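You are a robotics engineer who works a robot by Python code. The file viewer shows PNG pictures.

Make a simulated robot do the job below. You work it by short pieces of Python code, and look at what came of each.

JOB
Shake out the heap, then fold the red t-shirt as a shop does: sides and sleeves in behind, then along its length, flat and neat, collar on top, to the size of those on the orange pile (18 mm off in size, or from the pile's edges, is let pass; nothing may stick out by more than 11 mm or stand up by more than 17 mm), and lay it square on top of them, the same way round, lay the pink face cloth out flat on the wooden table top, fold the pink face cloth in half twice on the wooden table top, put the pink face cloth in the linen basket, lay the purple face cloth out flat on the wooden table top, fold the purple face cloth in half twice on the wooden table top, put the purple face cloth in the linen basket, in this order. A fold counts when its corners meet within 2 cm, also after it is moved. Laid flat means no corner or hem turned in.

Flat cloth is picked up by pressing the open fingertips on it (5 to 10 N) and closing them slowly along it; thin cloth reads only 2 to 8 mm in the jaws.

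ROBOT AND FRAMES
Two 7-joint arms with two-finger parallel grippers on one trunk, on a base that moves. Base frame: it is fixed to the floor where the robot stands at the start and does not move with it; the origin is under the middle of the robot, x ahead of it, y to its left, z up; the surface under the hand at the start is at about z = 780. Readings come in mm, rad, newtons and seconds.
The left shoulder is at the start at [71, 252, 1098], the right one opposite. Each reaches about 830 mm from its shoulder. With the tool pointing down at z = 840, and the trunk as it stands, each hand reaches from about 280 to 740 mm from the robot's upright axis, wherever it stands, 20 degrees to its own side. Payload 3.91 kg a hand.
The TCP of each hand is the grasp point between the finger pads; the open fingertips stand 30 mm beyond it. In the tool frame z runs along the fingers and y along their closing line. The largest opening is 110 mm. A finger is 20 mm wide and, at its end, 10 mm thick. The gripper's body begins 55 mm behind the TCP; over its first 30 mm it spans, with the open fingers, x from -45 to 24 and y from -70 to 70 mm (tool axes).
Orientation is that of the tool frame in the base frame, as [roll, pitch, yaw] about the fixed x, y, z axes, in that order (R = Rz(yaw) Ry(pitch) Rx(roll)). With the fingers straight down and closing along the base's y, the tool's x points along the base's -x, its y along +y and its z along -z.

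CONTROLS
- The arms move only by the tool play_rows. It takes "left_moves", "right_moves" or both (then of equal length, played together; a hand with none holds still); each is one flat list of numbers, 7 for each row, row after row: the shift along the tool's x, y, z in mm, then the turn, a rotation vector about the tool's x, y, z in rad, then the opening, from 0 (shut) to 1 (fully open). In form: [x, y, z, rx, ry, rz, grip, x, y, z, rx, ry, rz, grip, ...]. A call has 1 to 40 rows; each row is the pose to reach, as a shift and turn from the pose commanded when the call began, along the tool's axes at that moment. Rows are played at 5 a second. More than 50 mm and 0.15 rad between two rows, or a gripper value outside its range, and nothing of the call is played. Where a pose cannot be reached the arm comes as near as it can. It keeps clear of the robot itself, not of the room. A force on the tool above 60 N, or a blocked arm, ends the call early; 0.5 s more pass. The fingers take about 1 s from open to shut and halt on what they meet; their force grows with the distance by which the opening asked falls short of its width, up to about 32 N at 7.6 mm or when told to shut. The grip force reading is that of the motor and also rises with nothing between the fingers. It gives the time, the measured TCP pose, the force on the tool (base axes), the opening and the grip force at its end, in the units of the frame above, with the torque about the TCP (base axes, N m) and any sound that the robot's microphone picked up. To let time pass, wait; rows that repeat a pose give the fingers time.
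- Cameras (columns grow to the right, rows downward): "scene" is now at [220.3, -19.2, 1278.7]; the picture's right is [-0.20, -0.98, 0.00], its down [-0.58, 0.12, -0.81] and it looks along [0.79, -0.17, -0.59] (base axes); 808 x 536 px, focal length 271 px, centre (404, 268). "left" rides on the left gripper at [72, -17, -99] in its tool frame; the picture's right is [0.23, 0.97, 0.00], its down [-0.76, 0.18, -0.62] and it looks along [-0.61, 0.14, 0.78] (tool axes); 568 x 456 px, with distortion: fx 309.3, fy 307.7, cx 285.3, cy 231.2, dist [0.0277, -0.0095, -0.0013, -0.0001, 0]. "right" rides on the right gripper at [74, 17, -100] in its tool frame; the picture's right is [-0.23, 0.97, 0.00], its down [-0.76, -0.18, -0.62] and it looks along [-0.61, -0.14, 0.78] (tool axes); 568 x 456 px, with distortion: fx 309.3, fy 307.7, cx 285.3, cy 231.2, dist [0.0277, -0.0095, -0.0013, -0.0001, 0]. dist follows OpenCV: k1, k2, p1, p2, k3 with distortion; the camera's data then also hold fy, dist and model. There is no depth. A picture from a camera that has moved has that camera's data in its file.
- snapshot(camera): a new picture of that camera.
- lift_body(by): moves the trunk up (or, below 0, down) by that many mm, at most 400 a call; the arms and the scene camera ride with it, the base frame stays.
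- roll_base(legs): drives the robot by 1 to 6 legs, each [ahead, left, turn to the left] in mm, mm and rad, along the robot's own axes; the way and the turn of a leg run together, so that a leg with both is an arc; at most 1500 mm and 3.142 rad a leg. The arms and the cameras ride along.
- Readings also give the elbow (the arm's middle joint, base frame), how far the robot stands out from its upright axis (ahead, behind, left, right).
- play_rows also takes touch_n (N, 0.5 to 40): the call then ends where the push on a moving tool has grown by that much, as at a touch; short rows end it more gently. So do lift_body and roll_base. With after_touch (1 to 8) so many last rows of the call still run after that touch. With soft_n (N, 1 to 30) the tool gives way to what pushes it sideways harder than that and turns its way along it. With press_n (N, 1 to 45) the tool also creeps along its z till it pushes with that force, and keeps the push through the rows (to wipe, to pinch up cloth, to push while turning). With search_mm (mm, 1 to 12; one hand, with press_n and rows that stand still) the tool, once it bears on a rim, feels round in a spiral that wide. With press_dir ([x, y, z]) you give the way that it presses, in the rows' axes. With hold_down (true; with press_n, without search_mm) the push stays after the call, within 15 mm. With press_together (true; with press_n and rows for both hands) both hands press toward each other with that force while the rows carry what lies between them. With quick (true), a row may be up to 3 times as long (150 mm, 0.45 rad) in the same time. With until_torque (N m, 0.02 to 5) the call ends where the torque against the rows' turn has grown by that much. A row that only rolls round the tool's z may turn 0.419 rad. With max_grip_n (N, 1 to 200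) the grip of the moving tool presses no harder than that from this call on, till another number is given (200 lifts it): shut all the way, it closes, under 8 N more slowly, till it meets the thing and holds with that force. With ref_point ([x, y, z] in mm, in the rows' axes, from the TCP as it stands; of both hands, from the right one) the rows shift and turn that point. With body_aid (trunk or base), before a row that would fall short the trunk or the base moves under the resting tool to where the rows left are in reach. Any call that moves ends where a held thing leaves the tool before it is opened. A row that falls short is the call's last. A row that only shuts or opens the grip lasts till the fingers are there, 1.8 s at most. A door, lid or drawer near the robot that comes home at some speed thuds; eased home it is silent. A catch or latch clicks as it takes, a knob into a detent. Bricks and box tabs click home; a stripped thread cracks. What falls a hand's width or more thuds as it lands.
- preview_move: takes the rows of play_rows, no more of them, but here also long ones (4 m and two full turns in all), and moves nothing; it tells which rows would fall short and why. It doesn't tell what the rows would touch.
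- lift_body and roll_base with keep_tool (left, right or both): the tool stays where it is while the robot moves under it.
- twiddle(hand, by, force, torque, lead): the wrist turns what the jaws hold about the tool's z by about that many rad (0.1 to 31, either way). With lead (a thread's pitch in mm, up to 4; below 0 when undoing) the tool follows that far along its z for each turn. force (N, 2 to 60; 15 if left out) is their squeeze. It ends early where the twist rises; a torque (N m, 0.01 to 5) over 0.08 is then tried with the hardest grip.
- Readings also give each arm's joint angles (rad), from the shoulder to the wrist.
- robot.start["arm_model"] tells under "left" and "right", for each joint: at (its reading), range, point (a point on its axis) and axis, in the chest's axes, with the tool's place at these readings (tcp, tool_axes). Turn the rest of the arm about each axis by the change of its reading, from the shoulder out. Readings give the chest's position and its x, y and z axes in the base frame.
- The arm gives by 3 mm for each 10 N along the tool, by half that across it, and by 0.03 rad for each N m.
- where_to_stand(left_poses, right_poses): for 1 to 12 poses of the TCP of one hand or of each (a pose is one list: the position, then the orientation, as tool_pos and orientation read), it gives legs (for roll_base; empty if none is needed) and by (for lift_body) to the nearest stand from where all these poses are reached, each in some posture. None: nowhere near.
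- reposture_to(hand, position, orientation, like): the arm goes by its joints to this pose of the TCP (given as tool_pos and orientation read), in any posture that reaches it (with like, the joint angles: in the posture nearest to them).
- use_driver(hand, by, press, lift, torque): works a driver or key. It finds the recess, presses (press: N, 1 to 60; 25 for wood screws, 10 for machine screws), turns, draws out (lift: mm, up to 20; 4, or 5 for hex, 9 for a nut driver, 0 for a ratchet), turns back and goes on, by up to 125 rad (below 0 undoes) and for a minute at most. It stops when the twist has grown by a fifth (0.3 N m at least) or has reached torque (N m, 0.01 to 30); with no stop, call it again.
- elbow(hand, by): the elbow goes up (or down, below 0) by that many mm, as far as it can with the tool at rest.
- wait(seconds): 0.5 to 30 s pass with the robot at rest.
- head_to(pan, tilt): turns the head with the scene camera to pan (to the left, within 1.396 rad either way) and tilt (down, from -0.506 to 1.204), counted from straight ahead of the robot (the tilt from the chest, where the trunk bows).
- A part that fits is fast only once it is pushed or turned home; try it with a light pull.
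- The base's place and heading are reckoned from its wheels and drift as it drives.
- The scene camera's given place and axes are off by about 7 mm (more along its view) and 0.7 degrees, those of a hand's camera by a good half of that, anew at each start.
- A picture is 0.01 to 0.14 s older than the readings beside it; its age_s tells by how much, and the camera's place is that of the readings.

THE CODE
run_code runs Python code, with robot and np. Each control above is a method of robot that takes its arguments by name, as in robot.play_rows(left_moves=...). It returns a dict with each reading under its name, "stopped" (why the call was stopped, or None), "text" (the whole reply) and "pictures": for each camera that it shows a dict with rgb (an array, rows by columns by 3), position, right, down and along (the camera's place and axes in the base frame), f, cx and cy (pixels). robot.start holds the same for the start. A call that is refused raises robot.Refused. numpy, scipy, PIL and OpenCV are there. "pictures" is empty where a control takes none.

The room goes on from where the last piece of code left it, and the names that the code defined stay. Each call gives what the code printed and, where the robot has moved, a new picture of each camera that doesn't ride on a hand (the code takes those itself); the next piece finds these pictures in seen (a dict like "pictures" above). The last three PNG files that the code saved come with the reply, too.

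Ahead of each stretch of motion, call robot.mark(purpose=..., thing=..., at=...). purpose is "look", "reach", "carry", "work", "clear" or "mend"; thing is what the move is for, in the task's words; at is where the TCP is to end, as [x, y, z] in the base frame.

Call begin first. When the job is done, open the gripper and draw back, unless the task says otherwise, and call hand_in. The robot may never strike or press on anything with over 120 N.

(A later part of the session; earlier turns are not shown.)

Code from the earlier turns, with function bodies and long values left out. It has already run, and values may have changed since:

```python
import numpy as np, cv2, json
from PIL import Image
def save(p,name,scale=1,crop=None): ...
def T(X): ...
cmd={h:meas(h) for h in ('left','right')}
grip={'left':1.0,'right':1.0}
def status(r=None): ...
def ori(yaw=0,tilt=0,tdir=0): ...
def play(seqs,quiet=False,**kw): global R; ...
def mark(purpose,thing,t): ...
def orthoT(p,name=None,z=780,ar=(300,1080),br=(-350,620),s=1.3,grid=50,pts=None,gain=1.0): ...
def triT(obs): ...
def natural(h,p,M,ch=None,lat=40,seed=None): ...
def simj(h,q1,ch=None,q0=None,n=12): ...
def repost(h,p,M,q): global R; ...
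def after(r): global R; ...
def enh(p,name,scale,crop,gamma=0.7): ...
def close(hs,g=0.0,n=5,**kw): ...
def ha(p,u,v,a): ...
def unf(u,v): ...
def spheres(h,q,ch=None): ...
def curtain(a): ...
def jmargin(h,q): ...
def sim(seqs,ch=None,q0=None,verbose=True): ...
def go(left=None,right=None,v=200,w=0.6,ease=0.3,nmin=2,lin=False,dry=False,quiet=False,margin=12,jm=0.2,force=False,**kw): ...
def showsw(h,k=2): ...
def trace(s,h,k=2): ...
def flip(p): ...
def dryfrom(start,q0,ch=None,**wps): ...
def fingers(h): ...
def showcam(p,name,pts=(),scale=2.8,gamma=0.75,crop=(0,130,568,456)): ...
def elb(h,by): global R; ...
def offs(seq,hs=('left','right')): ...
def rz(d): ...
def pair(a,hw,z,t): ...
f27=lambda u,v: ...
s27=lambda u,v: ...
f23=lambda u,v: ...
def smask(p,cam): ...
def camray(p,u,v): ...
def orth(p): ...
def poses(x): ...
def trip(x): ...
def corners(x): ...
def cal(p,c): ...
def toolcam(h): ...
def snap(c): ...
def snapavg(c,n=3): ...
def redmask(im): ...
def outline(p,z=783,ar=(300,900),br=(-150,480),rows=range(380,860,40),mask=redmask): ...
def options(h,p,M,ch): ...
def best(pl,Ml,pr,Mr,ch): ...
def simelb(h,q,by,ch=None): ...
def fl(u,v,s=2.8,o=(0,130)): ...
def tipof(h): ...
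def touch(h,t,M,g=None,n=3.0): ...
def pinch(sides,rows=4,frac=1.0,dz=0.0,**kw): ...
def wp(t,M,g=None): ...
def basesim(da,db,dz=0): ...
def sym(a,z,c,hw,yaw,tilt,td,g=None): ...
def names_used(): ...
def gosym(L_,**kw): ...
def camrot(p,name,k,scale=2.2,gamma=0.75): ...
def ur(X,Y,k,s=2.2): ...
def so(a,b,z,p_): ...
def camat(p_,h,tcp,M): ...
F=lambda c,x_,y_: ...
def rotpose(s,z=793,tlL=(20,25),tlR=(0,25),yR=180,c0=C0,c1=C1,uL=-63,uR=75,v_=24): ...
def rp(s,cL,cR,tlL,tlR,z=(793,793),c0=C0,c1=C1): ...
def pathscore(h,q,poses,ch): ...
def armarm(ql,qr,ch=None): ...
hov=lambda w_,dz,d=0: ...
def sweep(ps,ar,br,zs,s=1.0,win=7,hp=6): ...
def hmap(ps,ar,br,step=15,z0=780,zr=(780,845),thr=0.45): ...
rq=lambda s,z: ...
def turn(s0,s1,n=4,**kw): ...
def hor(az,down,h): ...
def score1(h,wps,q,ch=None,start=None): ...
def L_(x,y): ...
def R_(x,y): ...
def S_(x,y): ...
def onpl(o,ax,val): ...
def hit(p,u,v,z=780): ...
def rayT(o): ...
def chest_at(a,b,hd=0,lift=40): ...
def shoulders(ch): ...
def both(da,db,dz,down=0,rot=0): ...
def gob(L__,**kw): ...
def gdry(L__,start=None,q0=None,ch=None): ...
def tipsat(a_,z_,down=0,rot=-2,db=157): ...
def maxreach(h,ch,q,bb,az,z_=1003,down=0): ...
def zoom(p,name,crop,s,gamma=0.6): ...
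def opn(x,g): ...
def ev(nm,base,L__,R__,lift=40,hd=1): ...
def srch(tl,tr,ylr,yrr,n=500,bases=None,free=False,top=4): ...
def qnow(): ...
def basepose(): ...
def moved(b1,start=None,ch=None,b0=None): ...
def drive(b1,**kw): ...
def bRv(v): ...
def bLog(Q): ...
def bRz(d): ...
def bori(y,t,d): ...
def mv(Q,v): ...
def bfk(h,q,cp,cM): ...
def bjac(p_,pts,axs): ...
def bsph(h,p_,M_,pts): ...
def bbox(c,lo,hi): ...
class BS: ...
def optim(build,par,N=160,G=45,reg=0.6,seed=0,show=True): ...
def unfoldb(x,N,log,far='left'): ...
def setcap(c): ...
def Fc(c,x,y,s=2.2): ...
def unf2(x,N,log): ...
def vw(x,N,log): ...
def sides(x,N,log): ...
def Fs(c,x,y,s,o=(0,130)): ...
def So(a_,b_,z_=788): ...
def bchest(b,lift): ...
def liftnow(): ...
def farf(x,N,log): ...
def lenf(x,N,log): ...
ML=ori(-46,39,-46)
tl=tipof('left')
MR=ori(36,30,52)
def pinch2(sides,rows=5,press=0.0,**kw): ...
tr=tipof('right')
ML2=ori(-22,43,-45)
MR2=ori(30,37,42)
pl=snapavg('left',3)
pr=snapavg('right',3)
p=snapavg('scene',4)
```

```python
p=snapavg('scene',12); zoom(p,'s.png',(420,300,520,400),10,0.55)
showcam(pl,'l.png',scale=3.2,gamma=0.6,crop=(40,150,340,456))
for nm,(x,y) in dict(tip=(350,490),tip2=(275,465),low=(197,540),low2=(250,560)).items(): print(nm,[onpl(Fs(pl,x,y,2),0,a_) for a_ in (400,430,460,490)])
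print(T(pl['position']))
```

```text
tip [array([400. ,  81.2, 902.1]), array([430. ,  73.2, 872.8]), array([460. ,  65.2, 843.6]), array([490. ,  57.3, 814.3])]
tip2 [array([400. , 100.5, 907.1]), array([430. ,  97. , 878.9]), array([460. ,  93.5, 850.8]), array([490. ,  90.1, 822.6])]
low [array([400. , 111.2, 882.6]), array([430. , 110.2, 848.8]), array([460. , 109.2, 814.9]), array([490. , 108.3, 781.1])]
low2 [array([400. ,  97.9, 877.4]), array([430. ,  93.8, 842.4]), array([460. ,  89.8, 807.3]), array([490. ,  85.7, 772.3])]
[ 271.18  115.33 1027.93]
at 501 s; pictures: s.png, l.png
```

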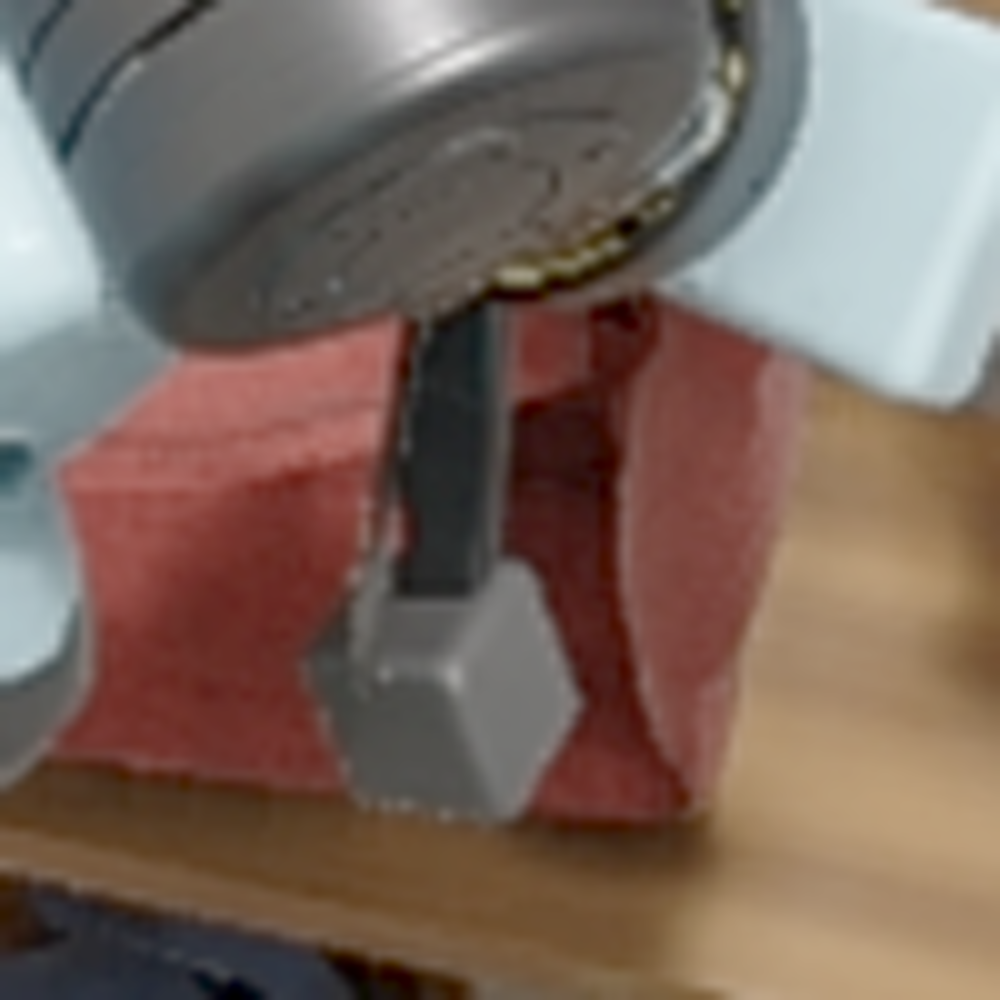

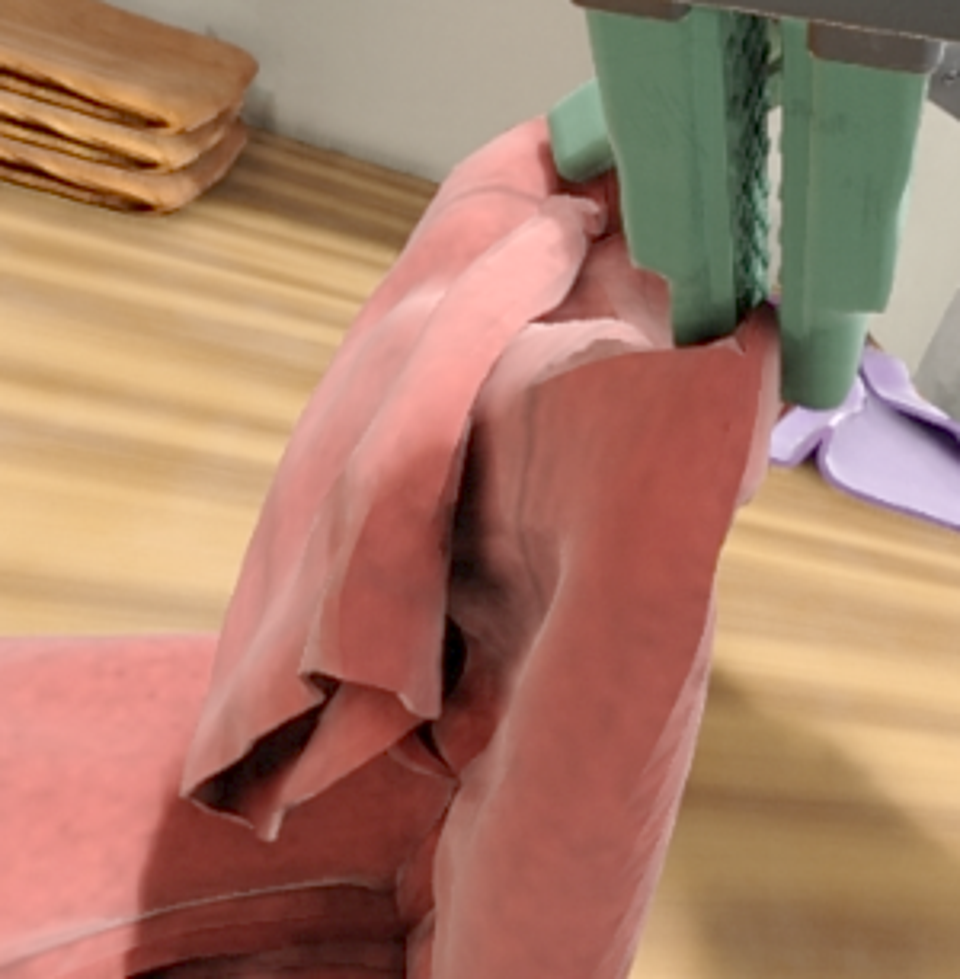

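```python
mark('mend','red t-shirt',(420,280,850))
ML3=ori(25,44,-70); MR3=ori(21,31,44)
go(left=[wp((393,125,925),ori(-5,44,-55),0),wp((380,195,872),ML3,0),wp((371,250,832),ML3,0)],right=[wp((522,140,920),ori(26,34,43),0),wp((509,210,868),MR3,0),wp((500,264,830),MR3,0)],v=90,margin=5)
pl=snapavg('left',3); showcam(pl,'l.png',scale=2,gamma=0.8,crop=(0,0,568,456))
pr=snapavg('right',3); showcam(pr,'r.png',scale=2,gamma=0.8)
p=snapavg('scene',6); orthoT(p,'o.png',z=795,s=2.6,ar=(290,620),br=(-20,380),grid=20,gain=1.3);
```

```text
sim left ikerr 0.1 jm 0.3 j2 {'wall': (56, 'elbow'), 'table': (72, 'body')} q [ 0.63  0.19 -0.43  1.8   0.93 -1.5   0.79] elb [ 32. 457. 894.]
  sim right ikerr 0.1 jm 0.36 j6 {} q [ 0.89  0.02 -0.65  1.52  0.26 -1.42  0.58] elb [239. -50. 931.]
  arm-arm 32
left joints allow a turn about the tool's z of: [4.014, -1.745]|right joints allow a turn about the tool's z of: [1.047, -4.887]|stops so far: 6
t 504.8 stopped None
  left [363.3 269.2 853.9] z [ 0.24 -0.65 -0.72] y [-0.33  0.65 -0.69] w 4.5 gf 6.0 F [ 1.1 -0.4 -0.7] elb [ 32. 456. 894.] q [ 0.62  0.19 -0.42  1.81  0.92 -1.5   0.79]
  right [489.1 253.3 855.4] z [ 0.37  0.36 -0.86] y [-0.4   0.89  0.2 ] w 3.8 gf 11.6 F [-0.3 -0.2  0. ] elb [238. -50. 931.] q [ 0.89  0.01 -0.64  1.52  0.26 -1.41  0.57]
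at 505 s; pictures: scene, l.png, r.png, o.png
```

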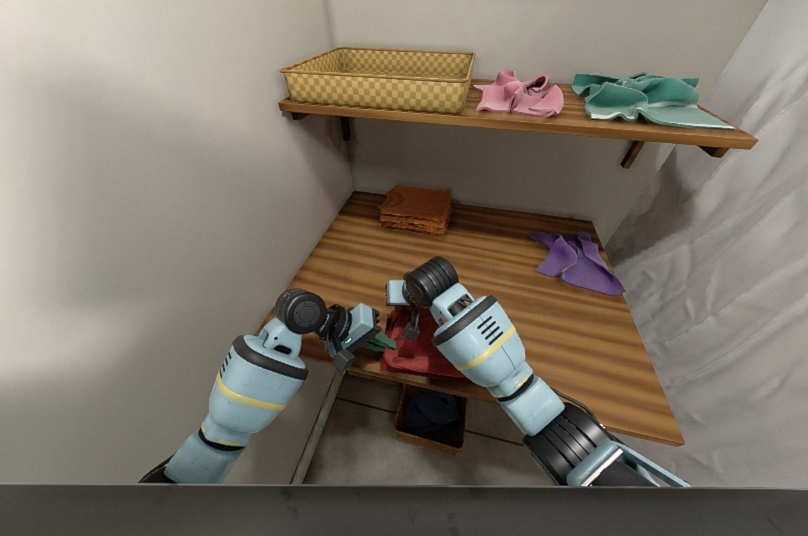

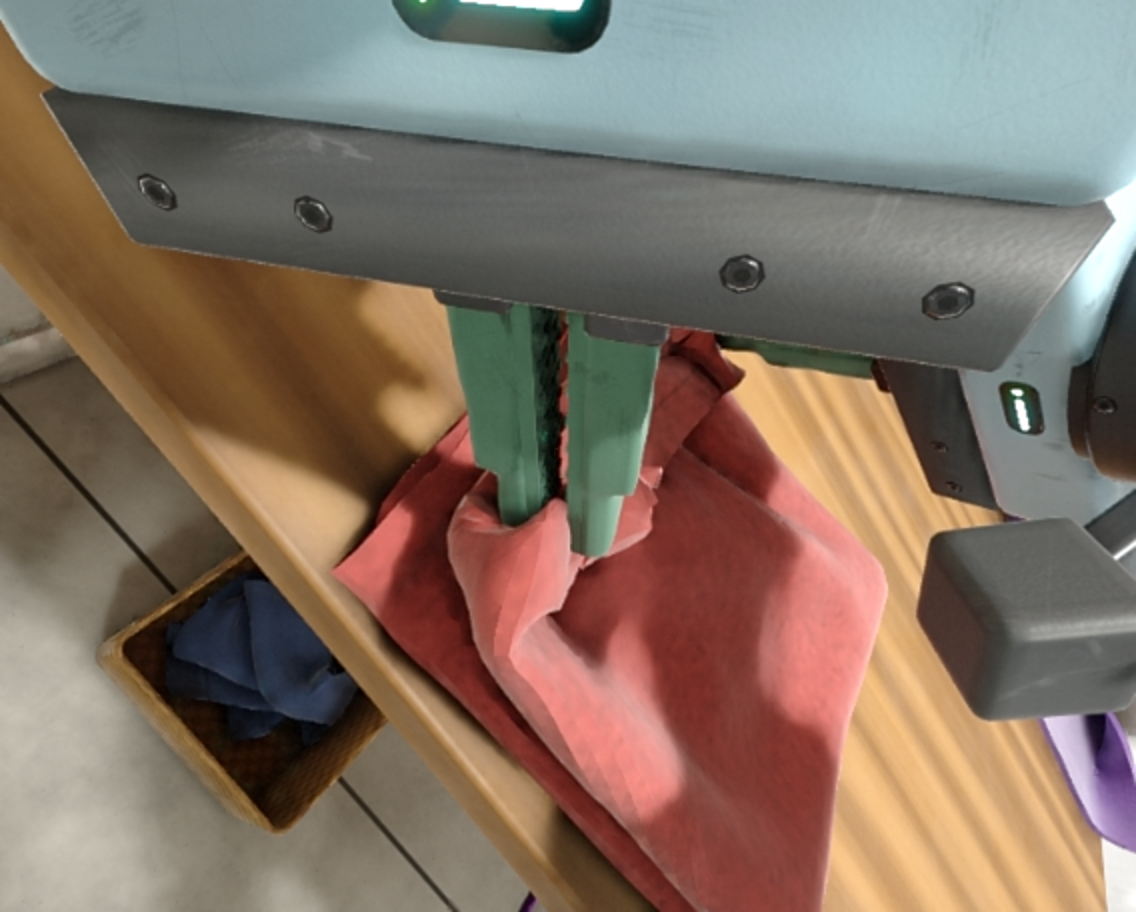

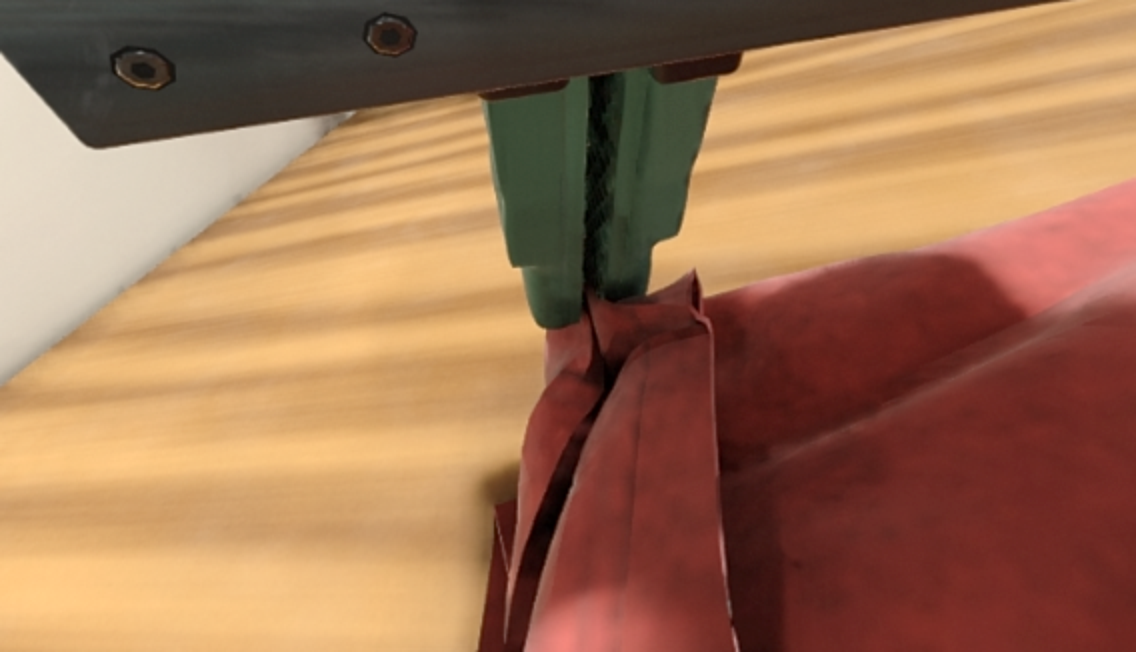

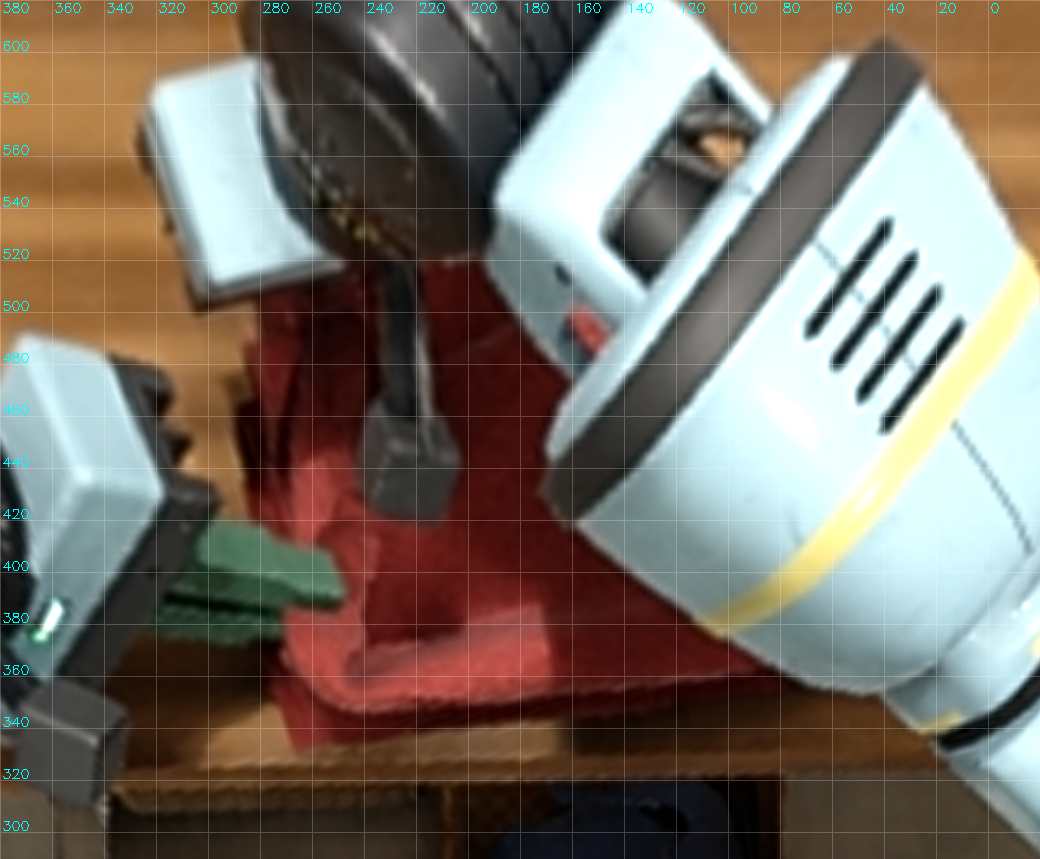

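```python
import inspect, time
status()
print(tipof('left'),tipof('right'))
ps=snapavg('scene',4); pl=snapavg('left',3); pr=snapavg('right',3)
orthoT(ps,'o.png',z=800,ar=(280,620),br=(0,420),s=2.6,grid=50,gain=1.3)
showcam(pl,'l.png',crop=(0,0,568,456),scale=2)
showcam(pr,'r.png',crop=(0,0,568,456),scale=2)
```

```text
t 504.8 stopped None
  left [363.3 269.2 853.9] z [ 0.24 -0.65 -0.72] y [-0.33  0.65 -0.69] w 4.5 gf 6.0 F [ 1.1 -0.4 -0.7] elb [ 32. 456. 894.] q [ 0.62  0.19 -0.42  1.81  0.92 -1.5   0.79]
  right [489.1 253.3 855.4] z [ 0.37  0.36 -0.86] y [-0.4   0.89  0.2 ] w 3.8 gf 11.6 F [-0.3 -0.2  0. ] elb [238. -50. 931.] q [ 0.89  0.01 -0.64  1.52  0.26 -1.41  0.57]
[371. 250. 832.] [500. 264. 830.]
at 505 s; pictures: o.png, l.png, r.png
```

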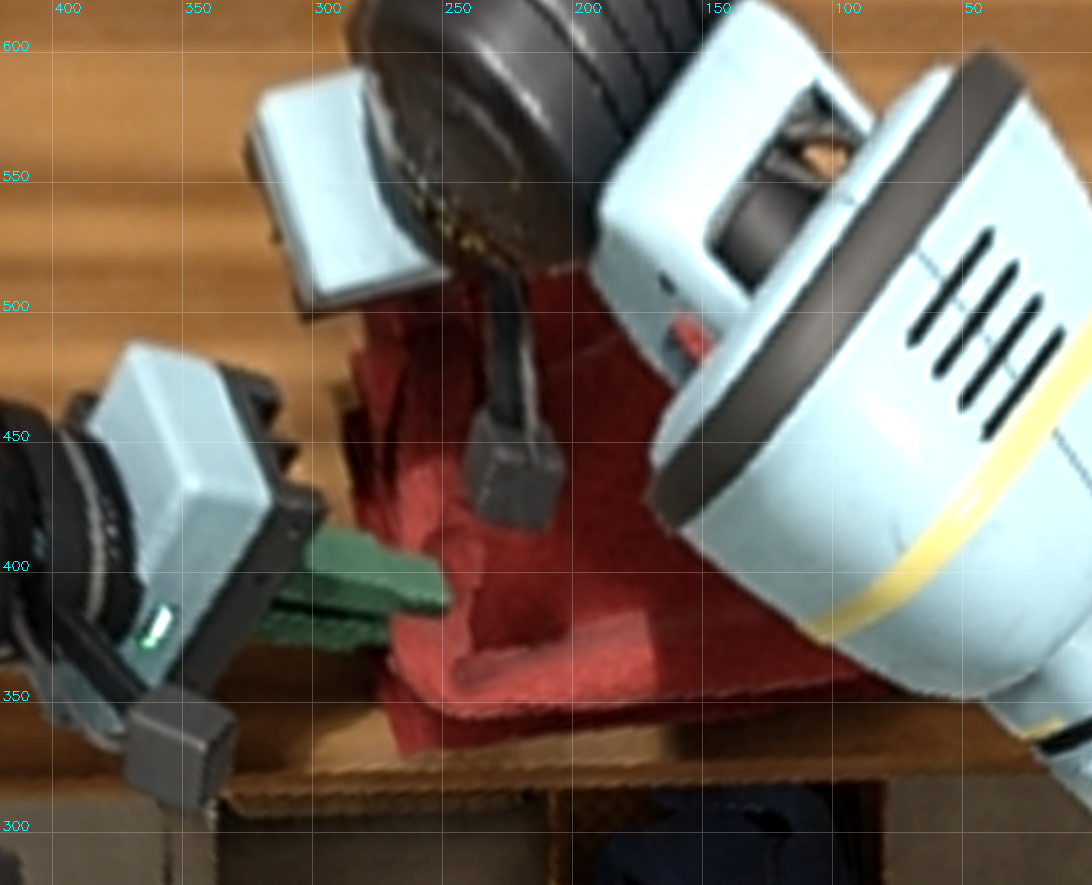

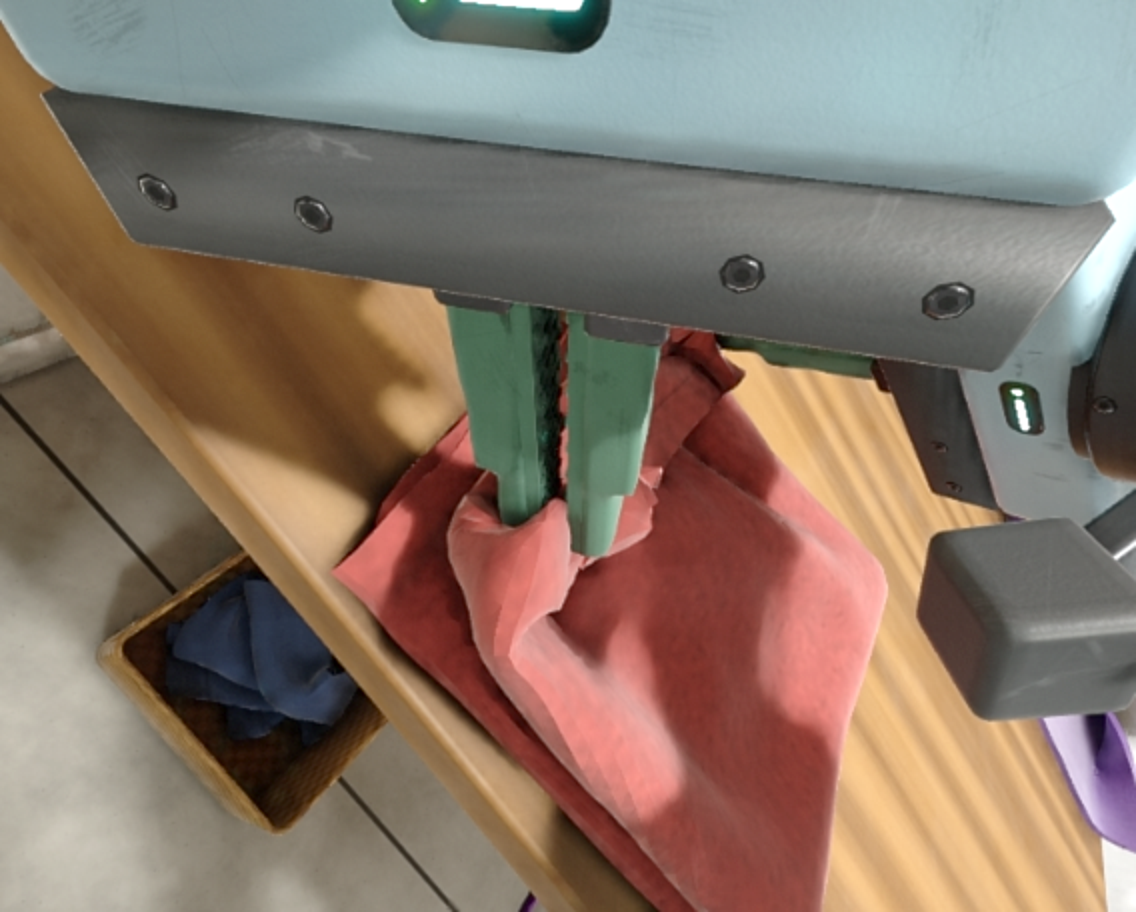

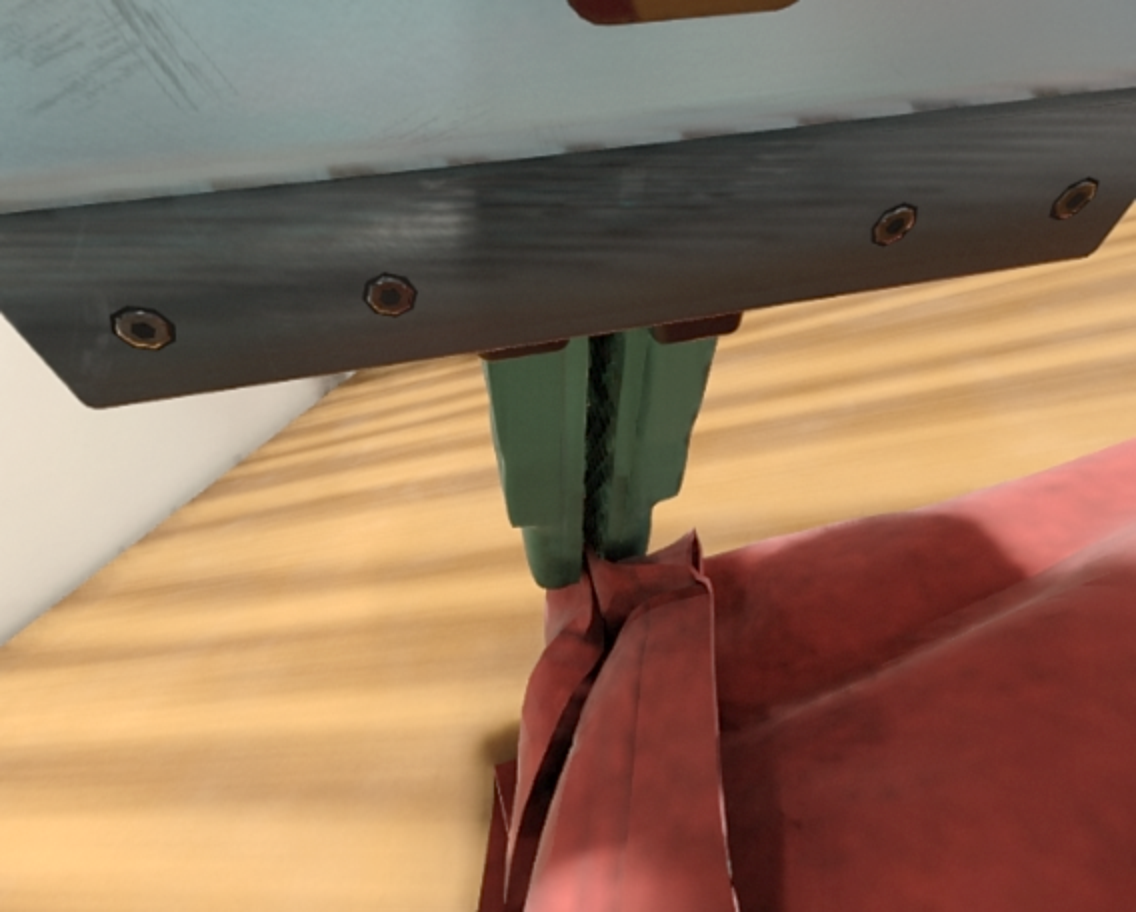

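```python
save(ps,'s.png') if False else None
Image.fromarray(ps['rgb']).resize((1616,1072),Image.LANCZOS).save('s.png')
```

```text
at 505 s; pictures: s.png
```

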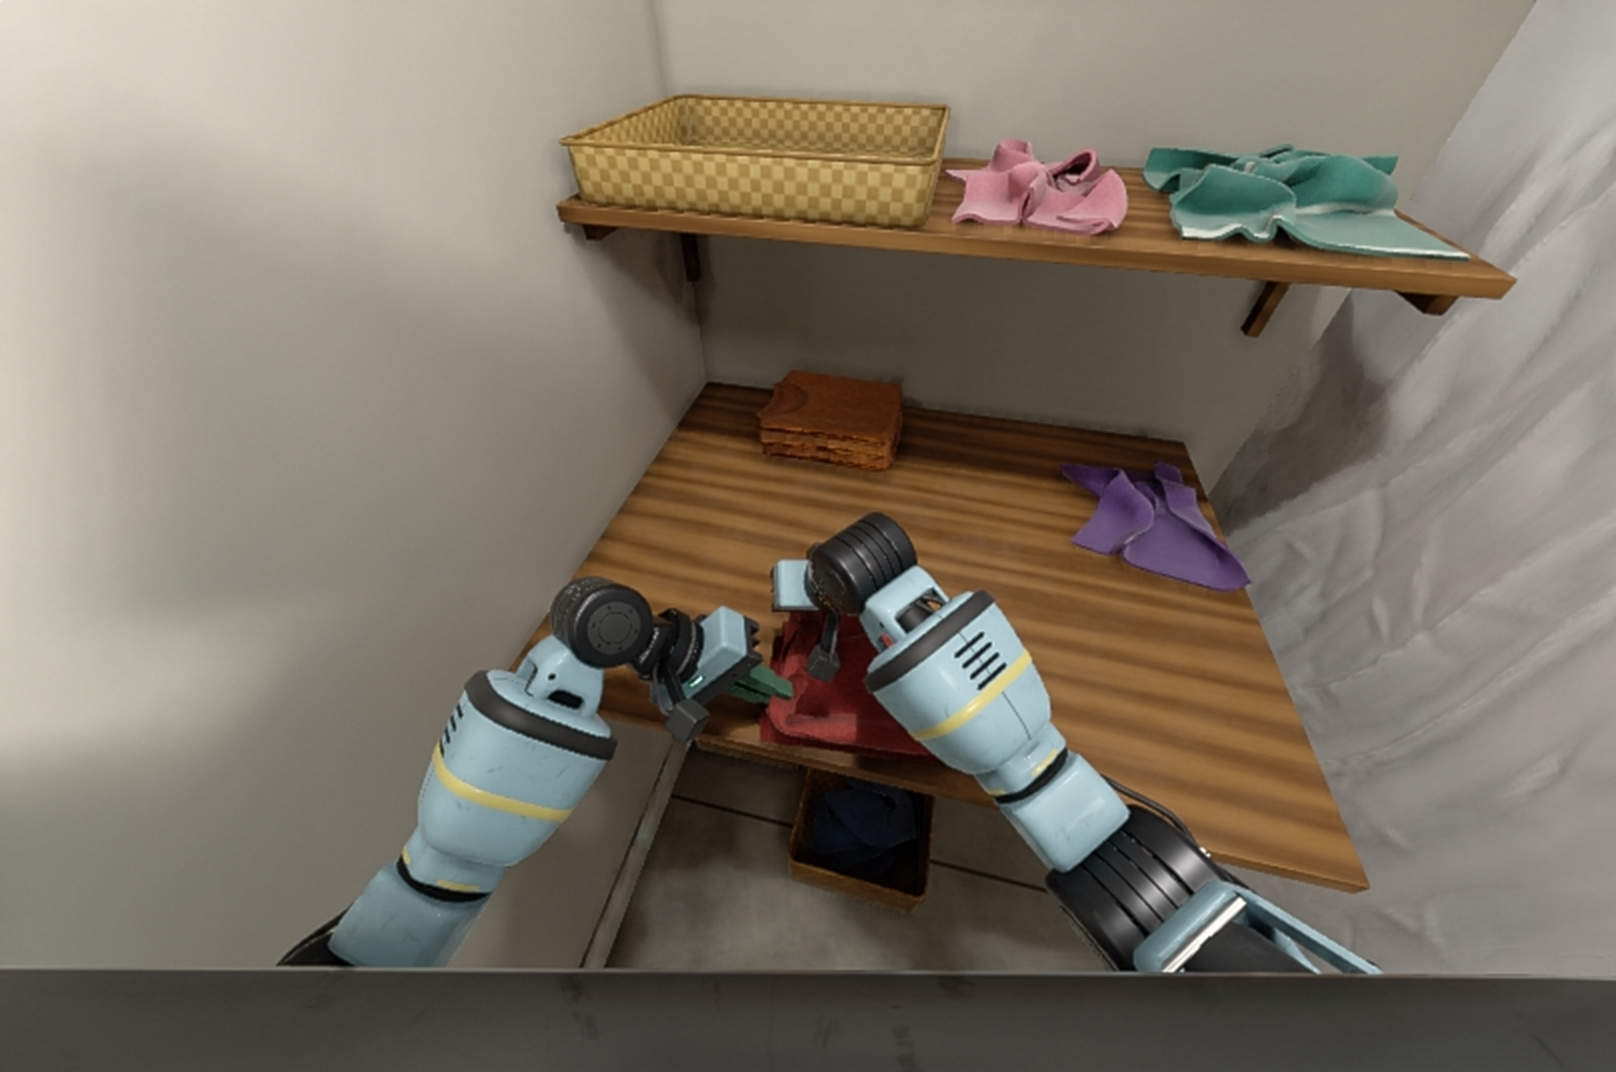

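```python
mark('work','red t-shirt',(358,280,845))
go(left=[wp((363,267,826),ML3),wp((358,280,818),ML3)],right=[wp((492,281,824),MR3),wp((487,293,817),MR3)],v=60)
ps=snapavg('scene',4); pl=snapavg('left',3); pr=snapavg('right',3)
orthoT(ps,'o.png',z=795,ar=(280,620),br=(0,420),s=2.6,grid=50,gain=1.3)
showcam(pl,'l.png',crop=(0,0,568,456),scale=2)
showcam(pr,'r.png',crop=(0,0,568,456),scale=2)
```

```text
sim left ikerr 0.1 jm 0.51 j6 {'wall': (41, 'elbow'), 'table': (60, 'body')} q [ 0.58  0.25 -0.38  1.81  0.98 -1.49  0.73] elb [ 13. 472. 893.]
  sim right ikerr 0.1 jm 0.35 j2 {} q [ 0.89 -0.05 -0.69  1.45  0.21 -1.38  0.61] elb [232. -30. 932.]
  arm-arm 32
left joints allow a turn about the tool's z of: [4.014, -2.094]|right joints allow a turn about the tool's z of: [0.873, -5.061]|stops so far: 6
t 506.2 stopped None
  left [351.  299.1 839.9] z [ 0.24 -0.65 -0.72] y [-0.32  0.65 -0.69] w 4.5 gf 6.5 F [ 1.1 -0.5 -0.6] elb [ 13. 473. 893.] q [ 0.58  0.25 -0.38  1.82  0.97 -1.49  0.73]
  right [475.9 282.4 843. ] z [ 0.37  0.36 -0.86] y [-0.4   0.89  0.2 ] w 3.8 gf 12.0 F [-0.1 -0.   0.4] elb [231. -30. 931.] q [ 0.88 -0.05 -0.68  1.46  0.21 -1.37  0.61]
at 507 s; pictures: scene, o.png, l.png, r.png
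```

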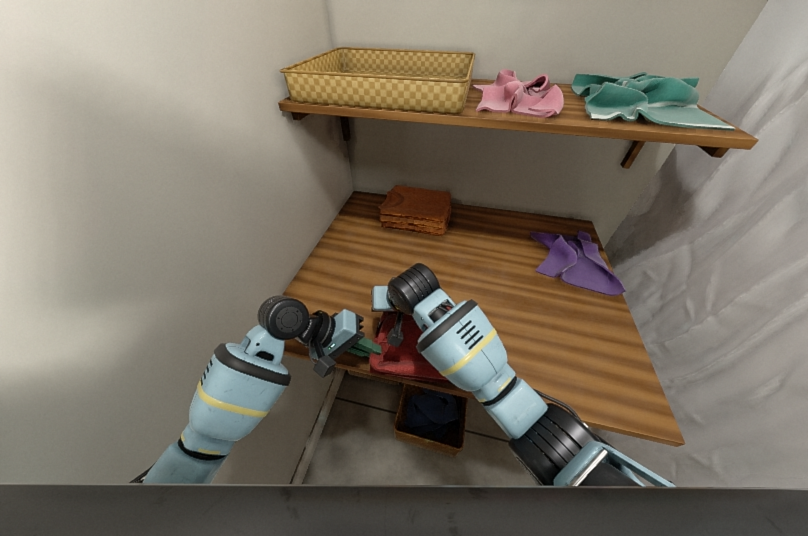

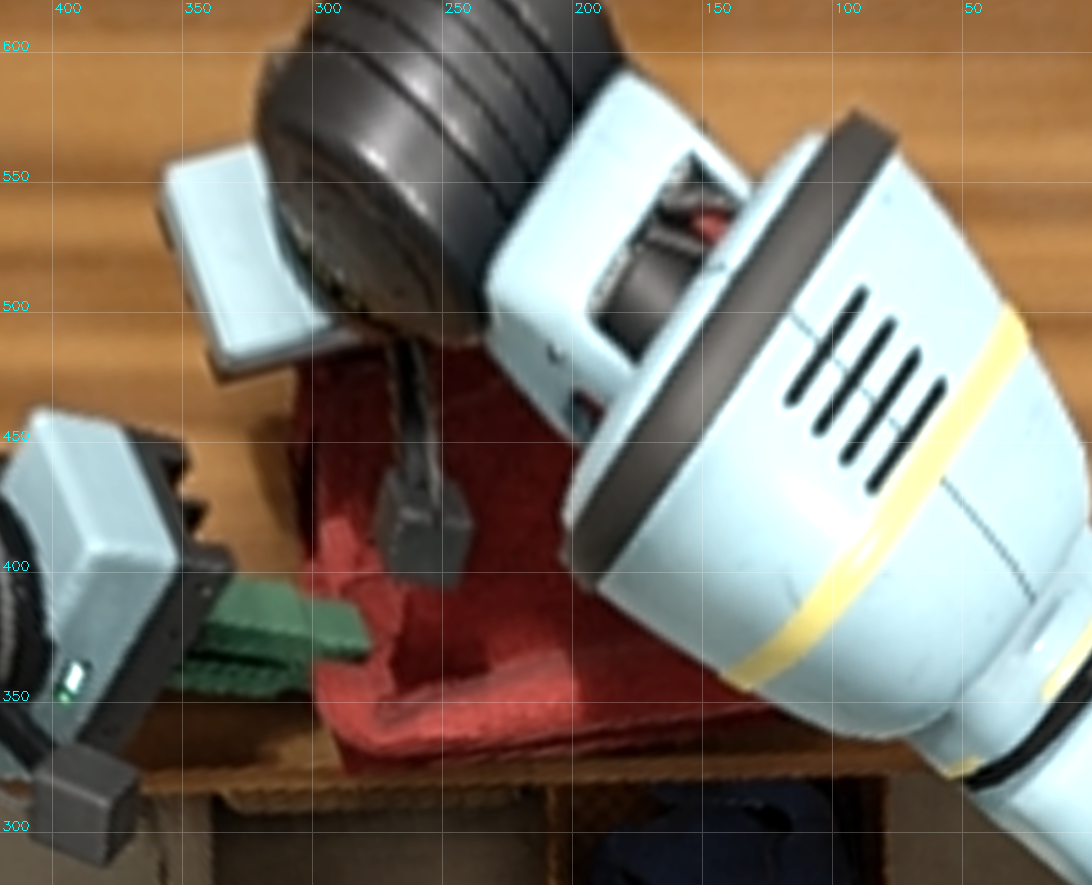

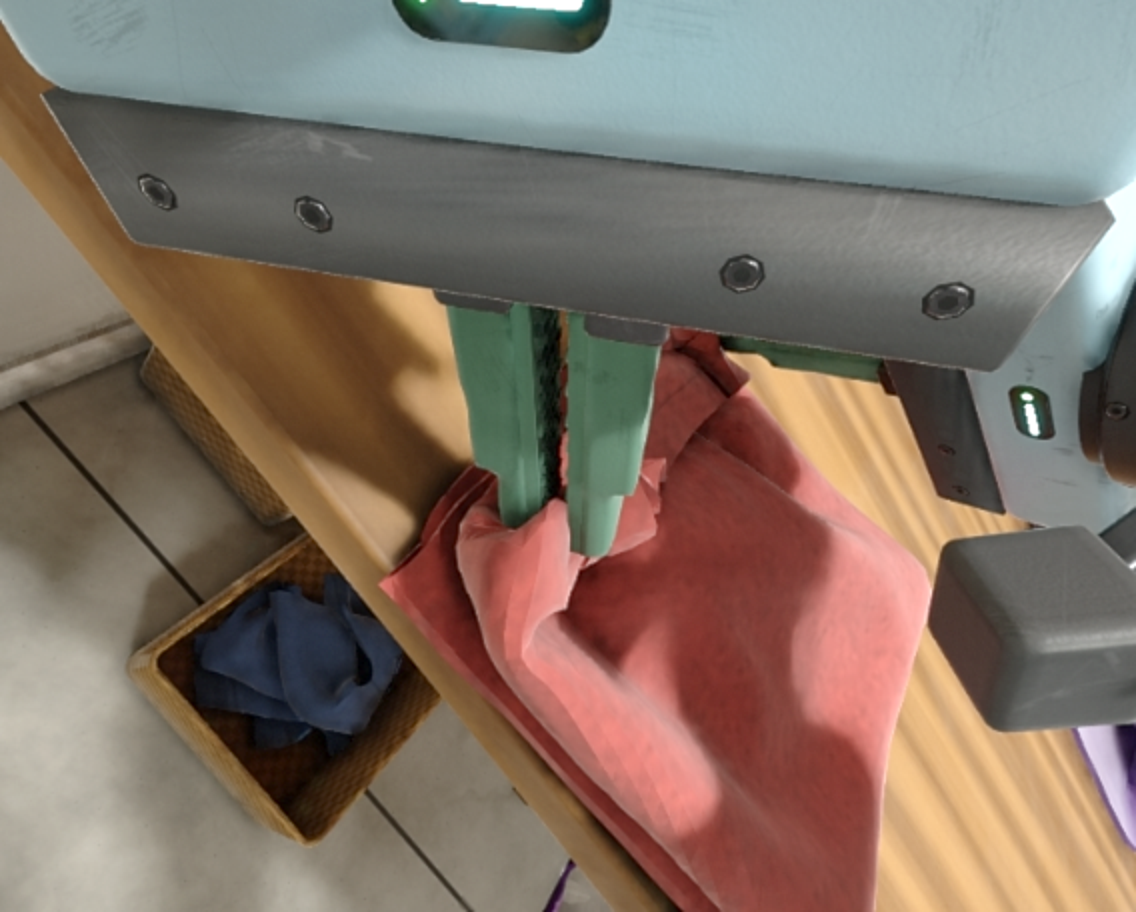

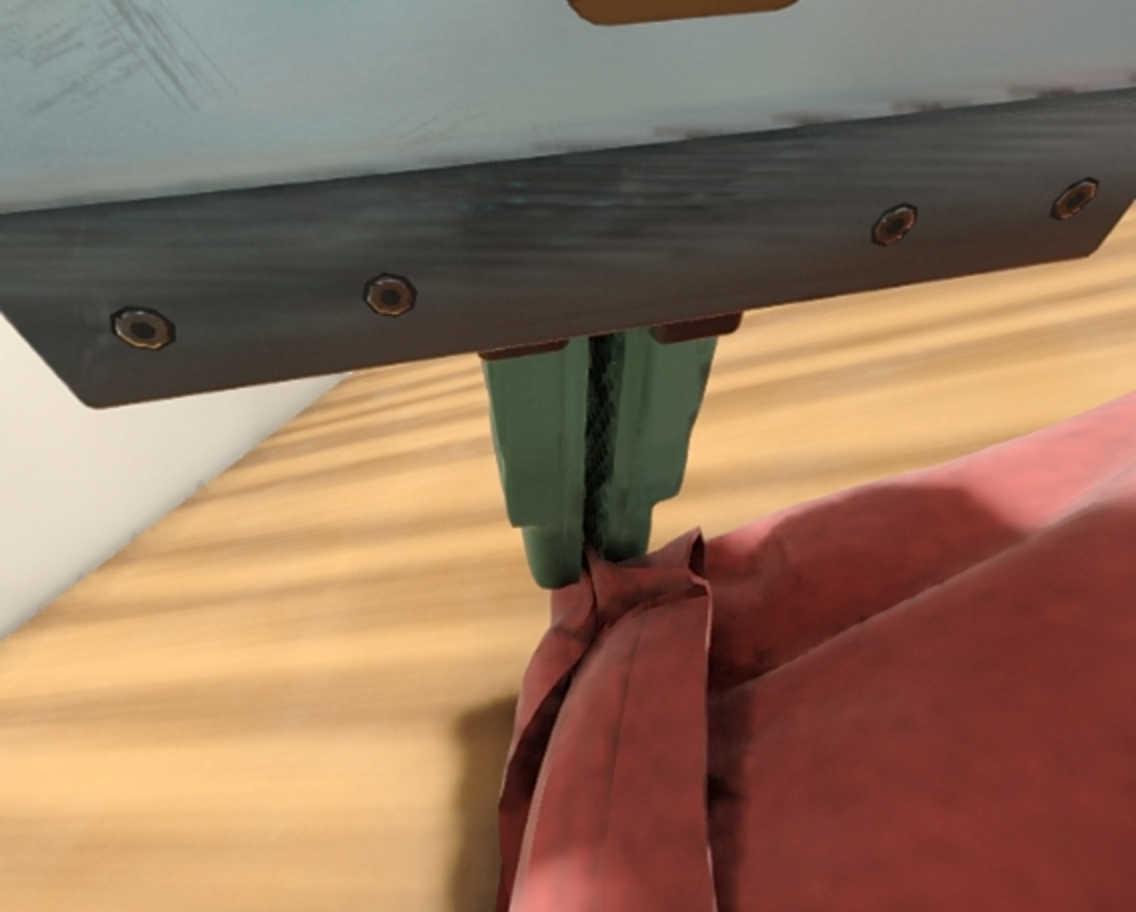

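```python
for nm,(x,y),z_ in [('fold far corner',(928,578),795),('fold end mid',(885,790),795),('fold end near',(875,905),795),('hem corner',(381,585),785),('hem 2',(470,468),786),('near edge bottom',(690,908),785),('near top edge',(640,870),800)]:
    print(nm,onpl(Fc(pl,x,y,2),2,z_))
orthoT(pl,'o.png',z=795,ar=(280,620),br=(0,420),s=2.6,grid=50,gain=1.0)
```

```text
fold far corner [593.3  77.3 795. ]
fold end mid [446.1  81.  795. ]
fold end near [402.1  74.  795. ]
hem corner [327.  293.7 785. ]
hem 2 [369.5 302.6 786. ]
near edge bottom [343.6 153.4 785. ]
near top edge [329.8 192.7 800. ]
at 507 s; pictures: o.png
```

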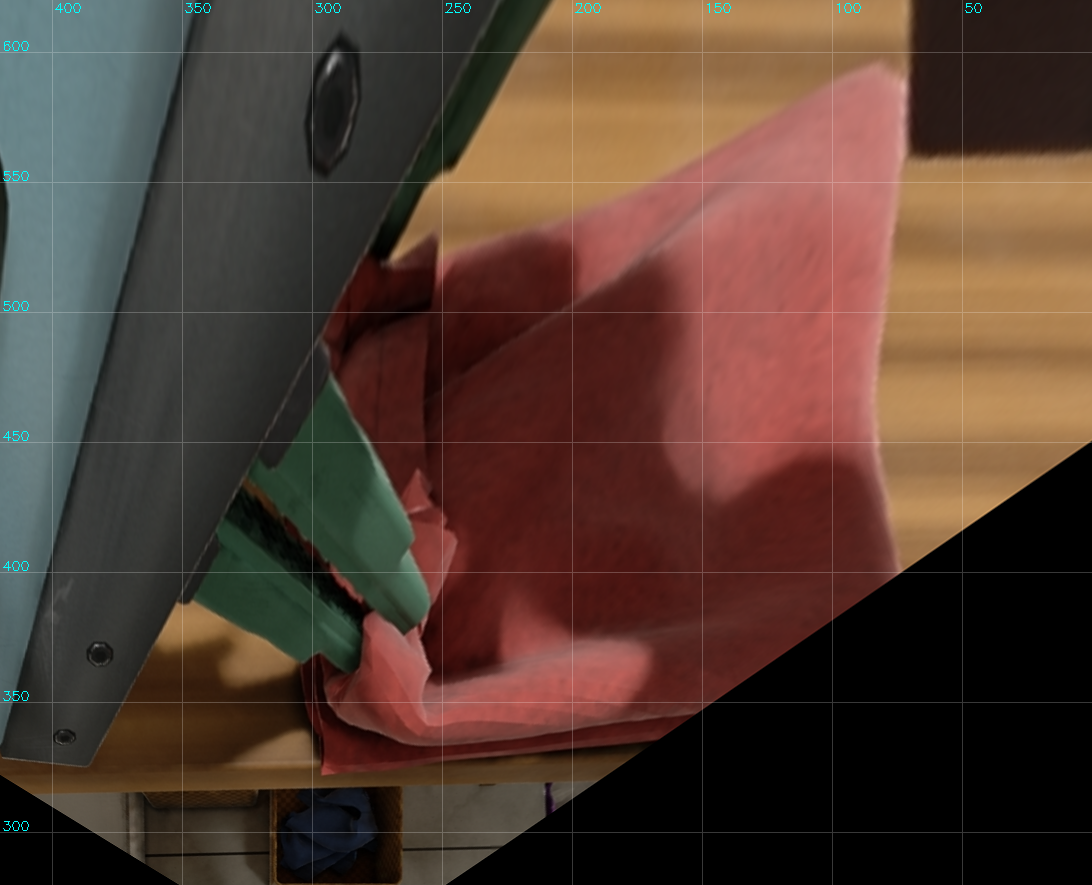

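```python
import linecache
mark('clear','red t-shirt',(350,335,900))
Lw=[wp((358,281,815),ML3,0.12),wp((356,290,819),ML3,0.2),wp((350,315,840),ML3,0.25),wp((352,325,880),ori(22,36,-65),0.25)]
Rw=[wp((487,294,814),MR3,0.12),wp((486,302,820),MR3,0.2),wp((484,322,845),MR3,0.25),wp((500,322,895),MR3,0.25)]
go(left=Lw,right=Rw,v=60,dry=True)
```

```text
sim left ikerr 0.2 jm 0.33 j6 {'wall': (3, 'elbow'), 'table': (57, 'body')} q [ 0.68  0.34 -0.36  1.98  0.97 -1.68  0.84] elb [ 33. 509. 914.]
  sim right ikerr 0.2 jm 0.27 j2 {} q [ 1.04 -0.14 -0.65  1.43  0.23 -1.52  0.62] elb [259.   6. 967.]
  arm-arm 33
10 rows: every row is in reach
at 507 s; pictures: scene
```

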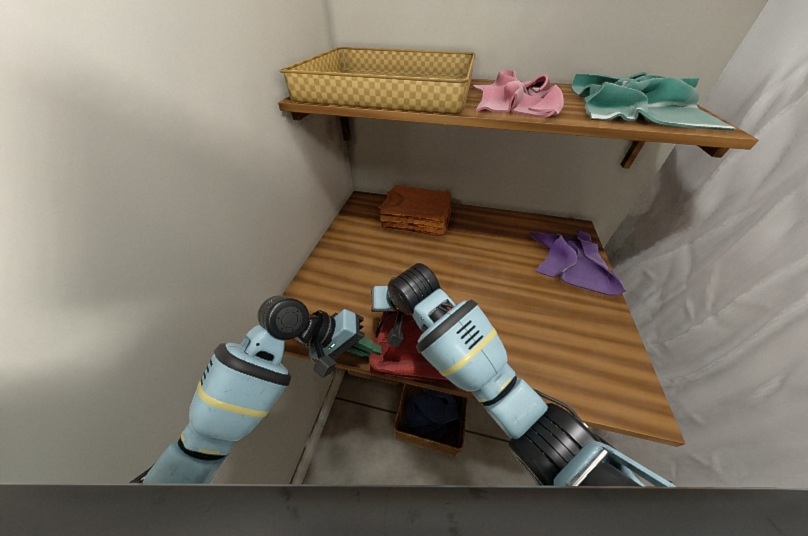

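```python
Lw=[wp((358,281,815),ML3,0.12),wp((356,289,819),ML3,0.2),wp((352,305,835),ori(25,40,-70),0.25),wp((355,312,875),ori(25,26,-62),0.25)]
Rw=[wp((487,294,814),MR3,0.12),wp((486,302,820),MR3,0.2),wp((485,320,842),MR3,0.25),wp((505,318,890),MR3,0.25)]
s=go(left=Lw,right=Rw,v=60,dry=True)
```

```text
sim left ikerr 0.2 jm 0.21 j6 {'wall': (16, 'elbow'), 'table': (57, 'body')} q [ 0.76  0.29 -0.48  1.97  0.82 -1.79  0.99] elb [ 61. 496. 920.]
  sim right ikerr 0.2 jm 0.28 j2 {} q [ 1.03 -0.13 -0.65  1.42  0.24 -1.51  0.61] elb [260.   3. 966.]
  arm-arm 16
10 rows: every row is in reach
at 510 s; pictures: scene
```

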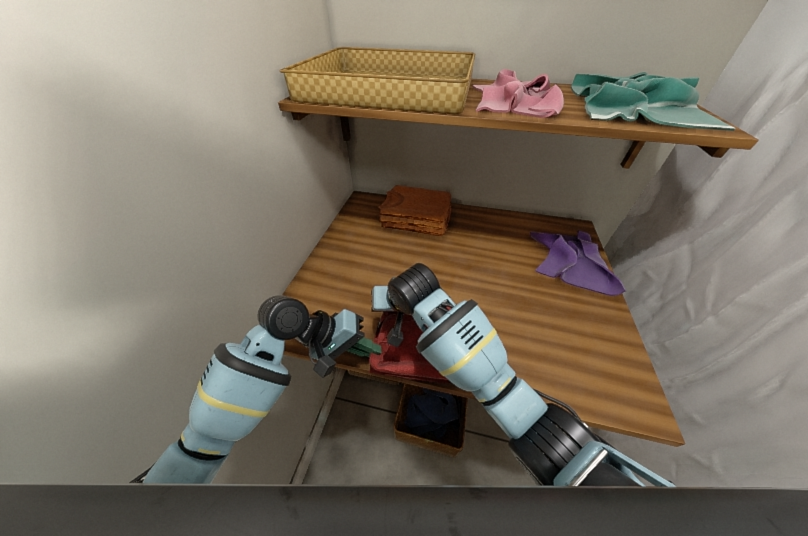

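```python
mark('clear','red t-shirt',(345,325,870))
Lw=[wp((358,281,815),ML3,0.12),wp((356,289,819),ML3,0.2),wp((352,304,833),ori(25,41,-70),0.25),wp((354,305,850),ori(25,36,-66),0.25)]
Rw=[wp((487,294,814),MR3,0.12),wp((486,302,820),MR3,0.2),wp((485,318,838),MR3,0.25),wp((495,320,860),MR3,0.25)]
go(left=Lw,right=Rw,v=50)
ps=snapavg('scene',4); pl=snapavg('left',3); pr=snapavg('right',3)
orthoT(ps,'o.png',z=795,ar=(280,620),br=(0,420),s=2.6,grid=50,gain=1.3)
showcam(pl,'l.png',crop=(0,0,568,456),scale=2)
showcam(pr,'r.png',crop=(0,0,568,456),scale=2)
```

```text
sim left ikerr 0.2 jm 0.38 j6 {'wall': (21, 'elbow'), 'table': (57, 'body')} q [ 0.65  0.3  -0.4   1.93  0.91 -1.62  0.86] elb [ 27. 492. 904.]
  sim right ikerr 0.1 jm 0.28 j2 {} q [ 0.98 -0.12 -0.67  1.41  0.21 -1.45  0.62] elb [248.  -1. 954.]
  arm-arm 25
left joints allow a turn about the tool's z of: [4.189, -2.094]|right joints allow a turn about the tool's z of: [0.698, -4.712]|stops so far: 6
t 512.1 stopped None
  left [346.4 321.5 874.9] z [ 0.24 -0.54 -0.81] y [-0.34  0.73 -0.59] w 26.5 gf 0.0 F [ 0.3 -0.1 -0.5] elb [ 28. 493. 904.] q [ 0.65  0.3  -0.4   1.93  0.91 -1.62  0.86]
  right [483.2 309.1 886.2] z [ 0.37  0.36 -0.86] y [-0.4   0.89  0.2 ] w 27.8 gf 0.0 F [ 0.2  0.5 -0.3] elb [247.  -2. 953.] q [ 0.98 -0.12 -0.67  1.41  0.21 -1.45  0.61]
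at 512 s; pictures: scene, o.png, l.png, r.png
```

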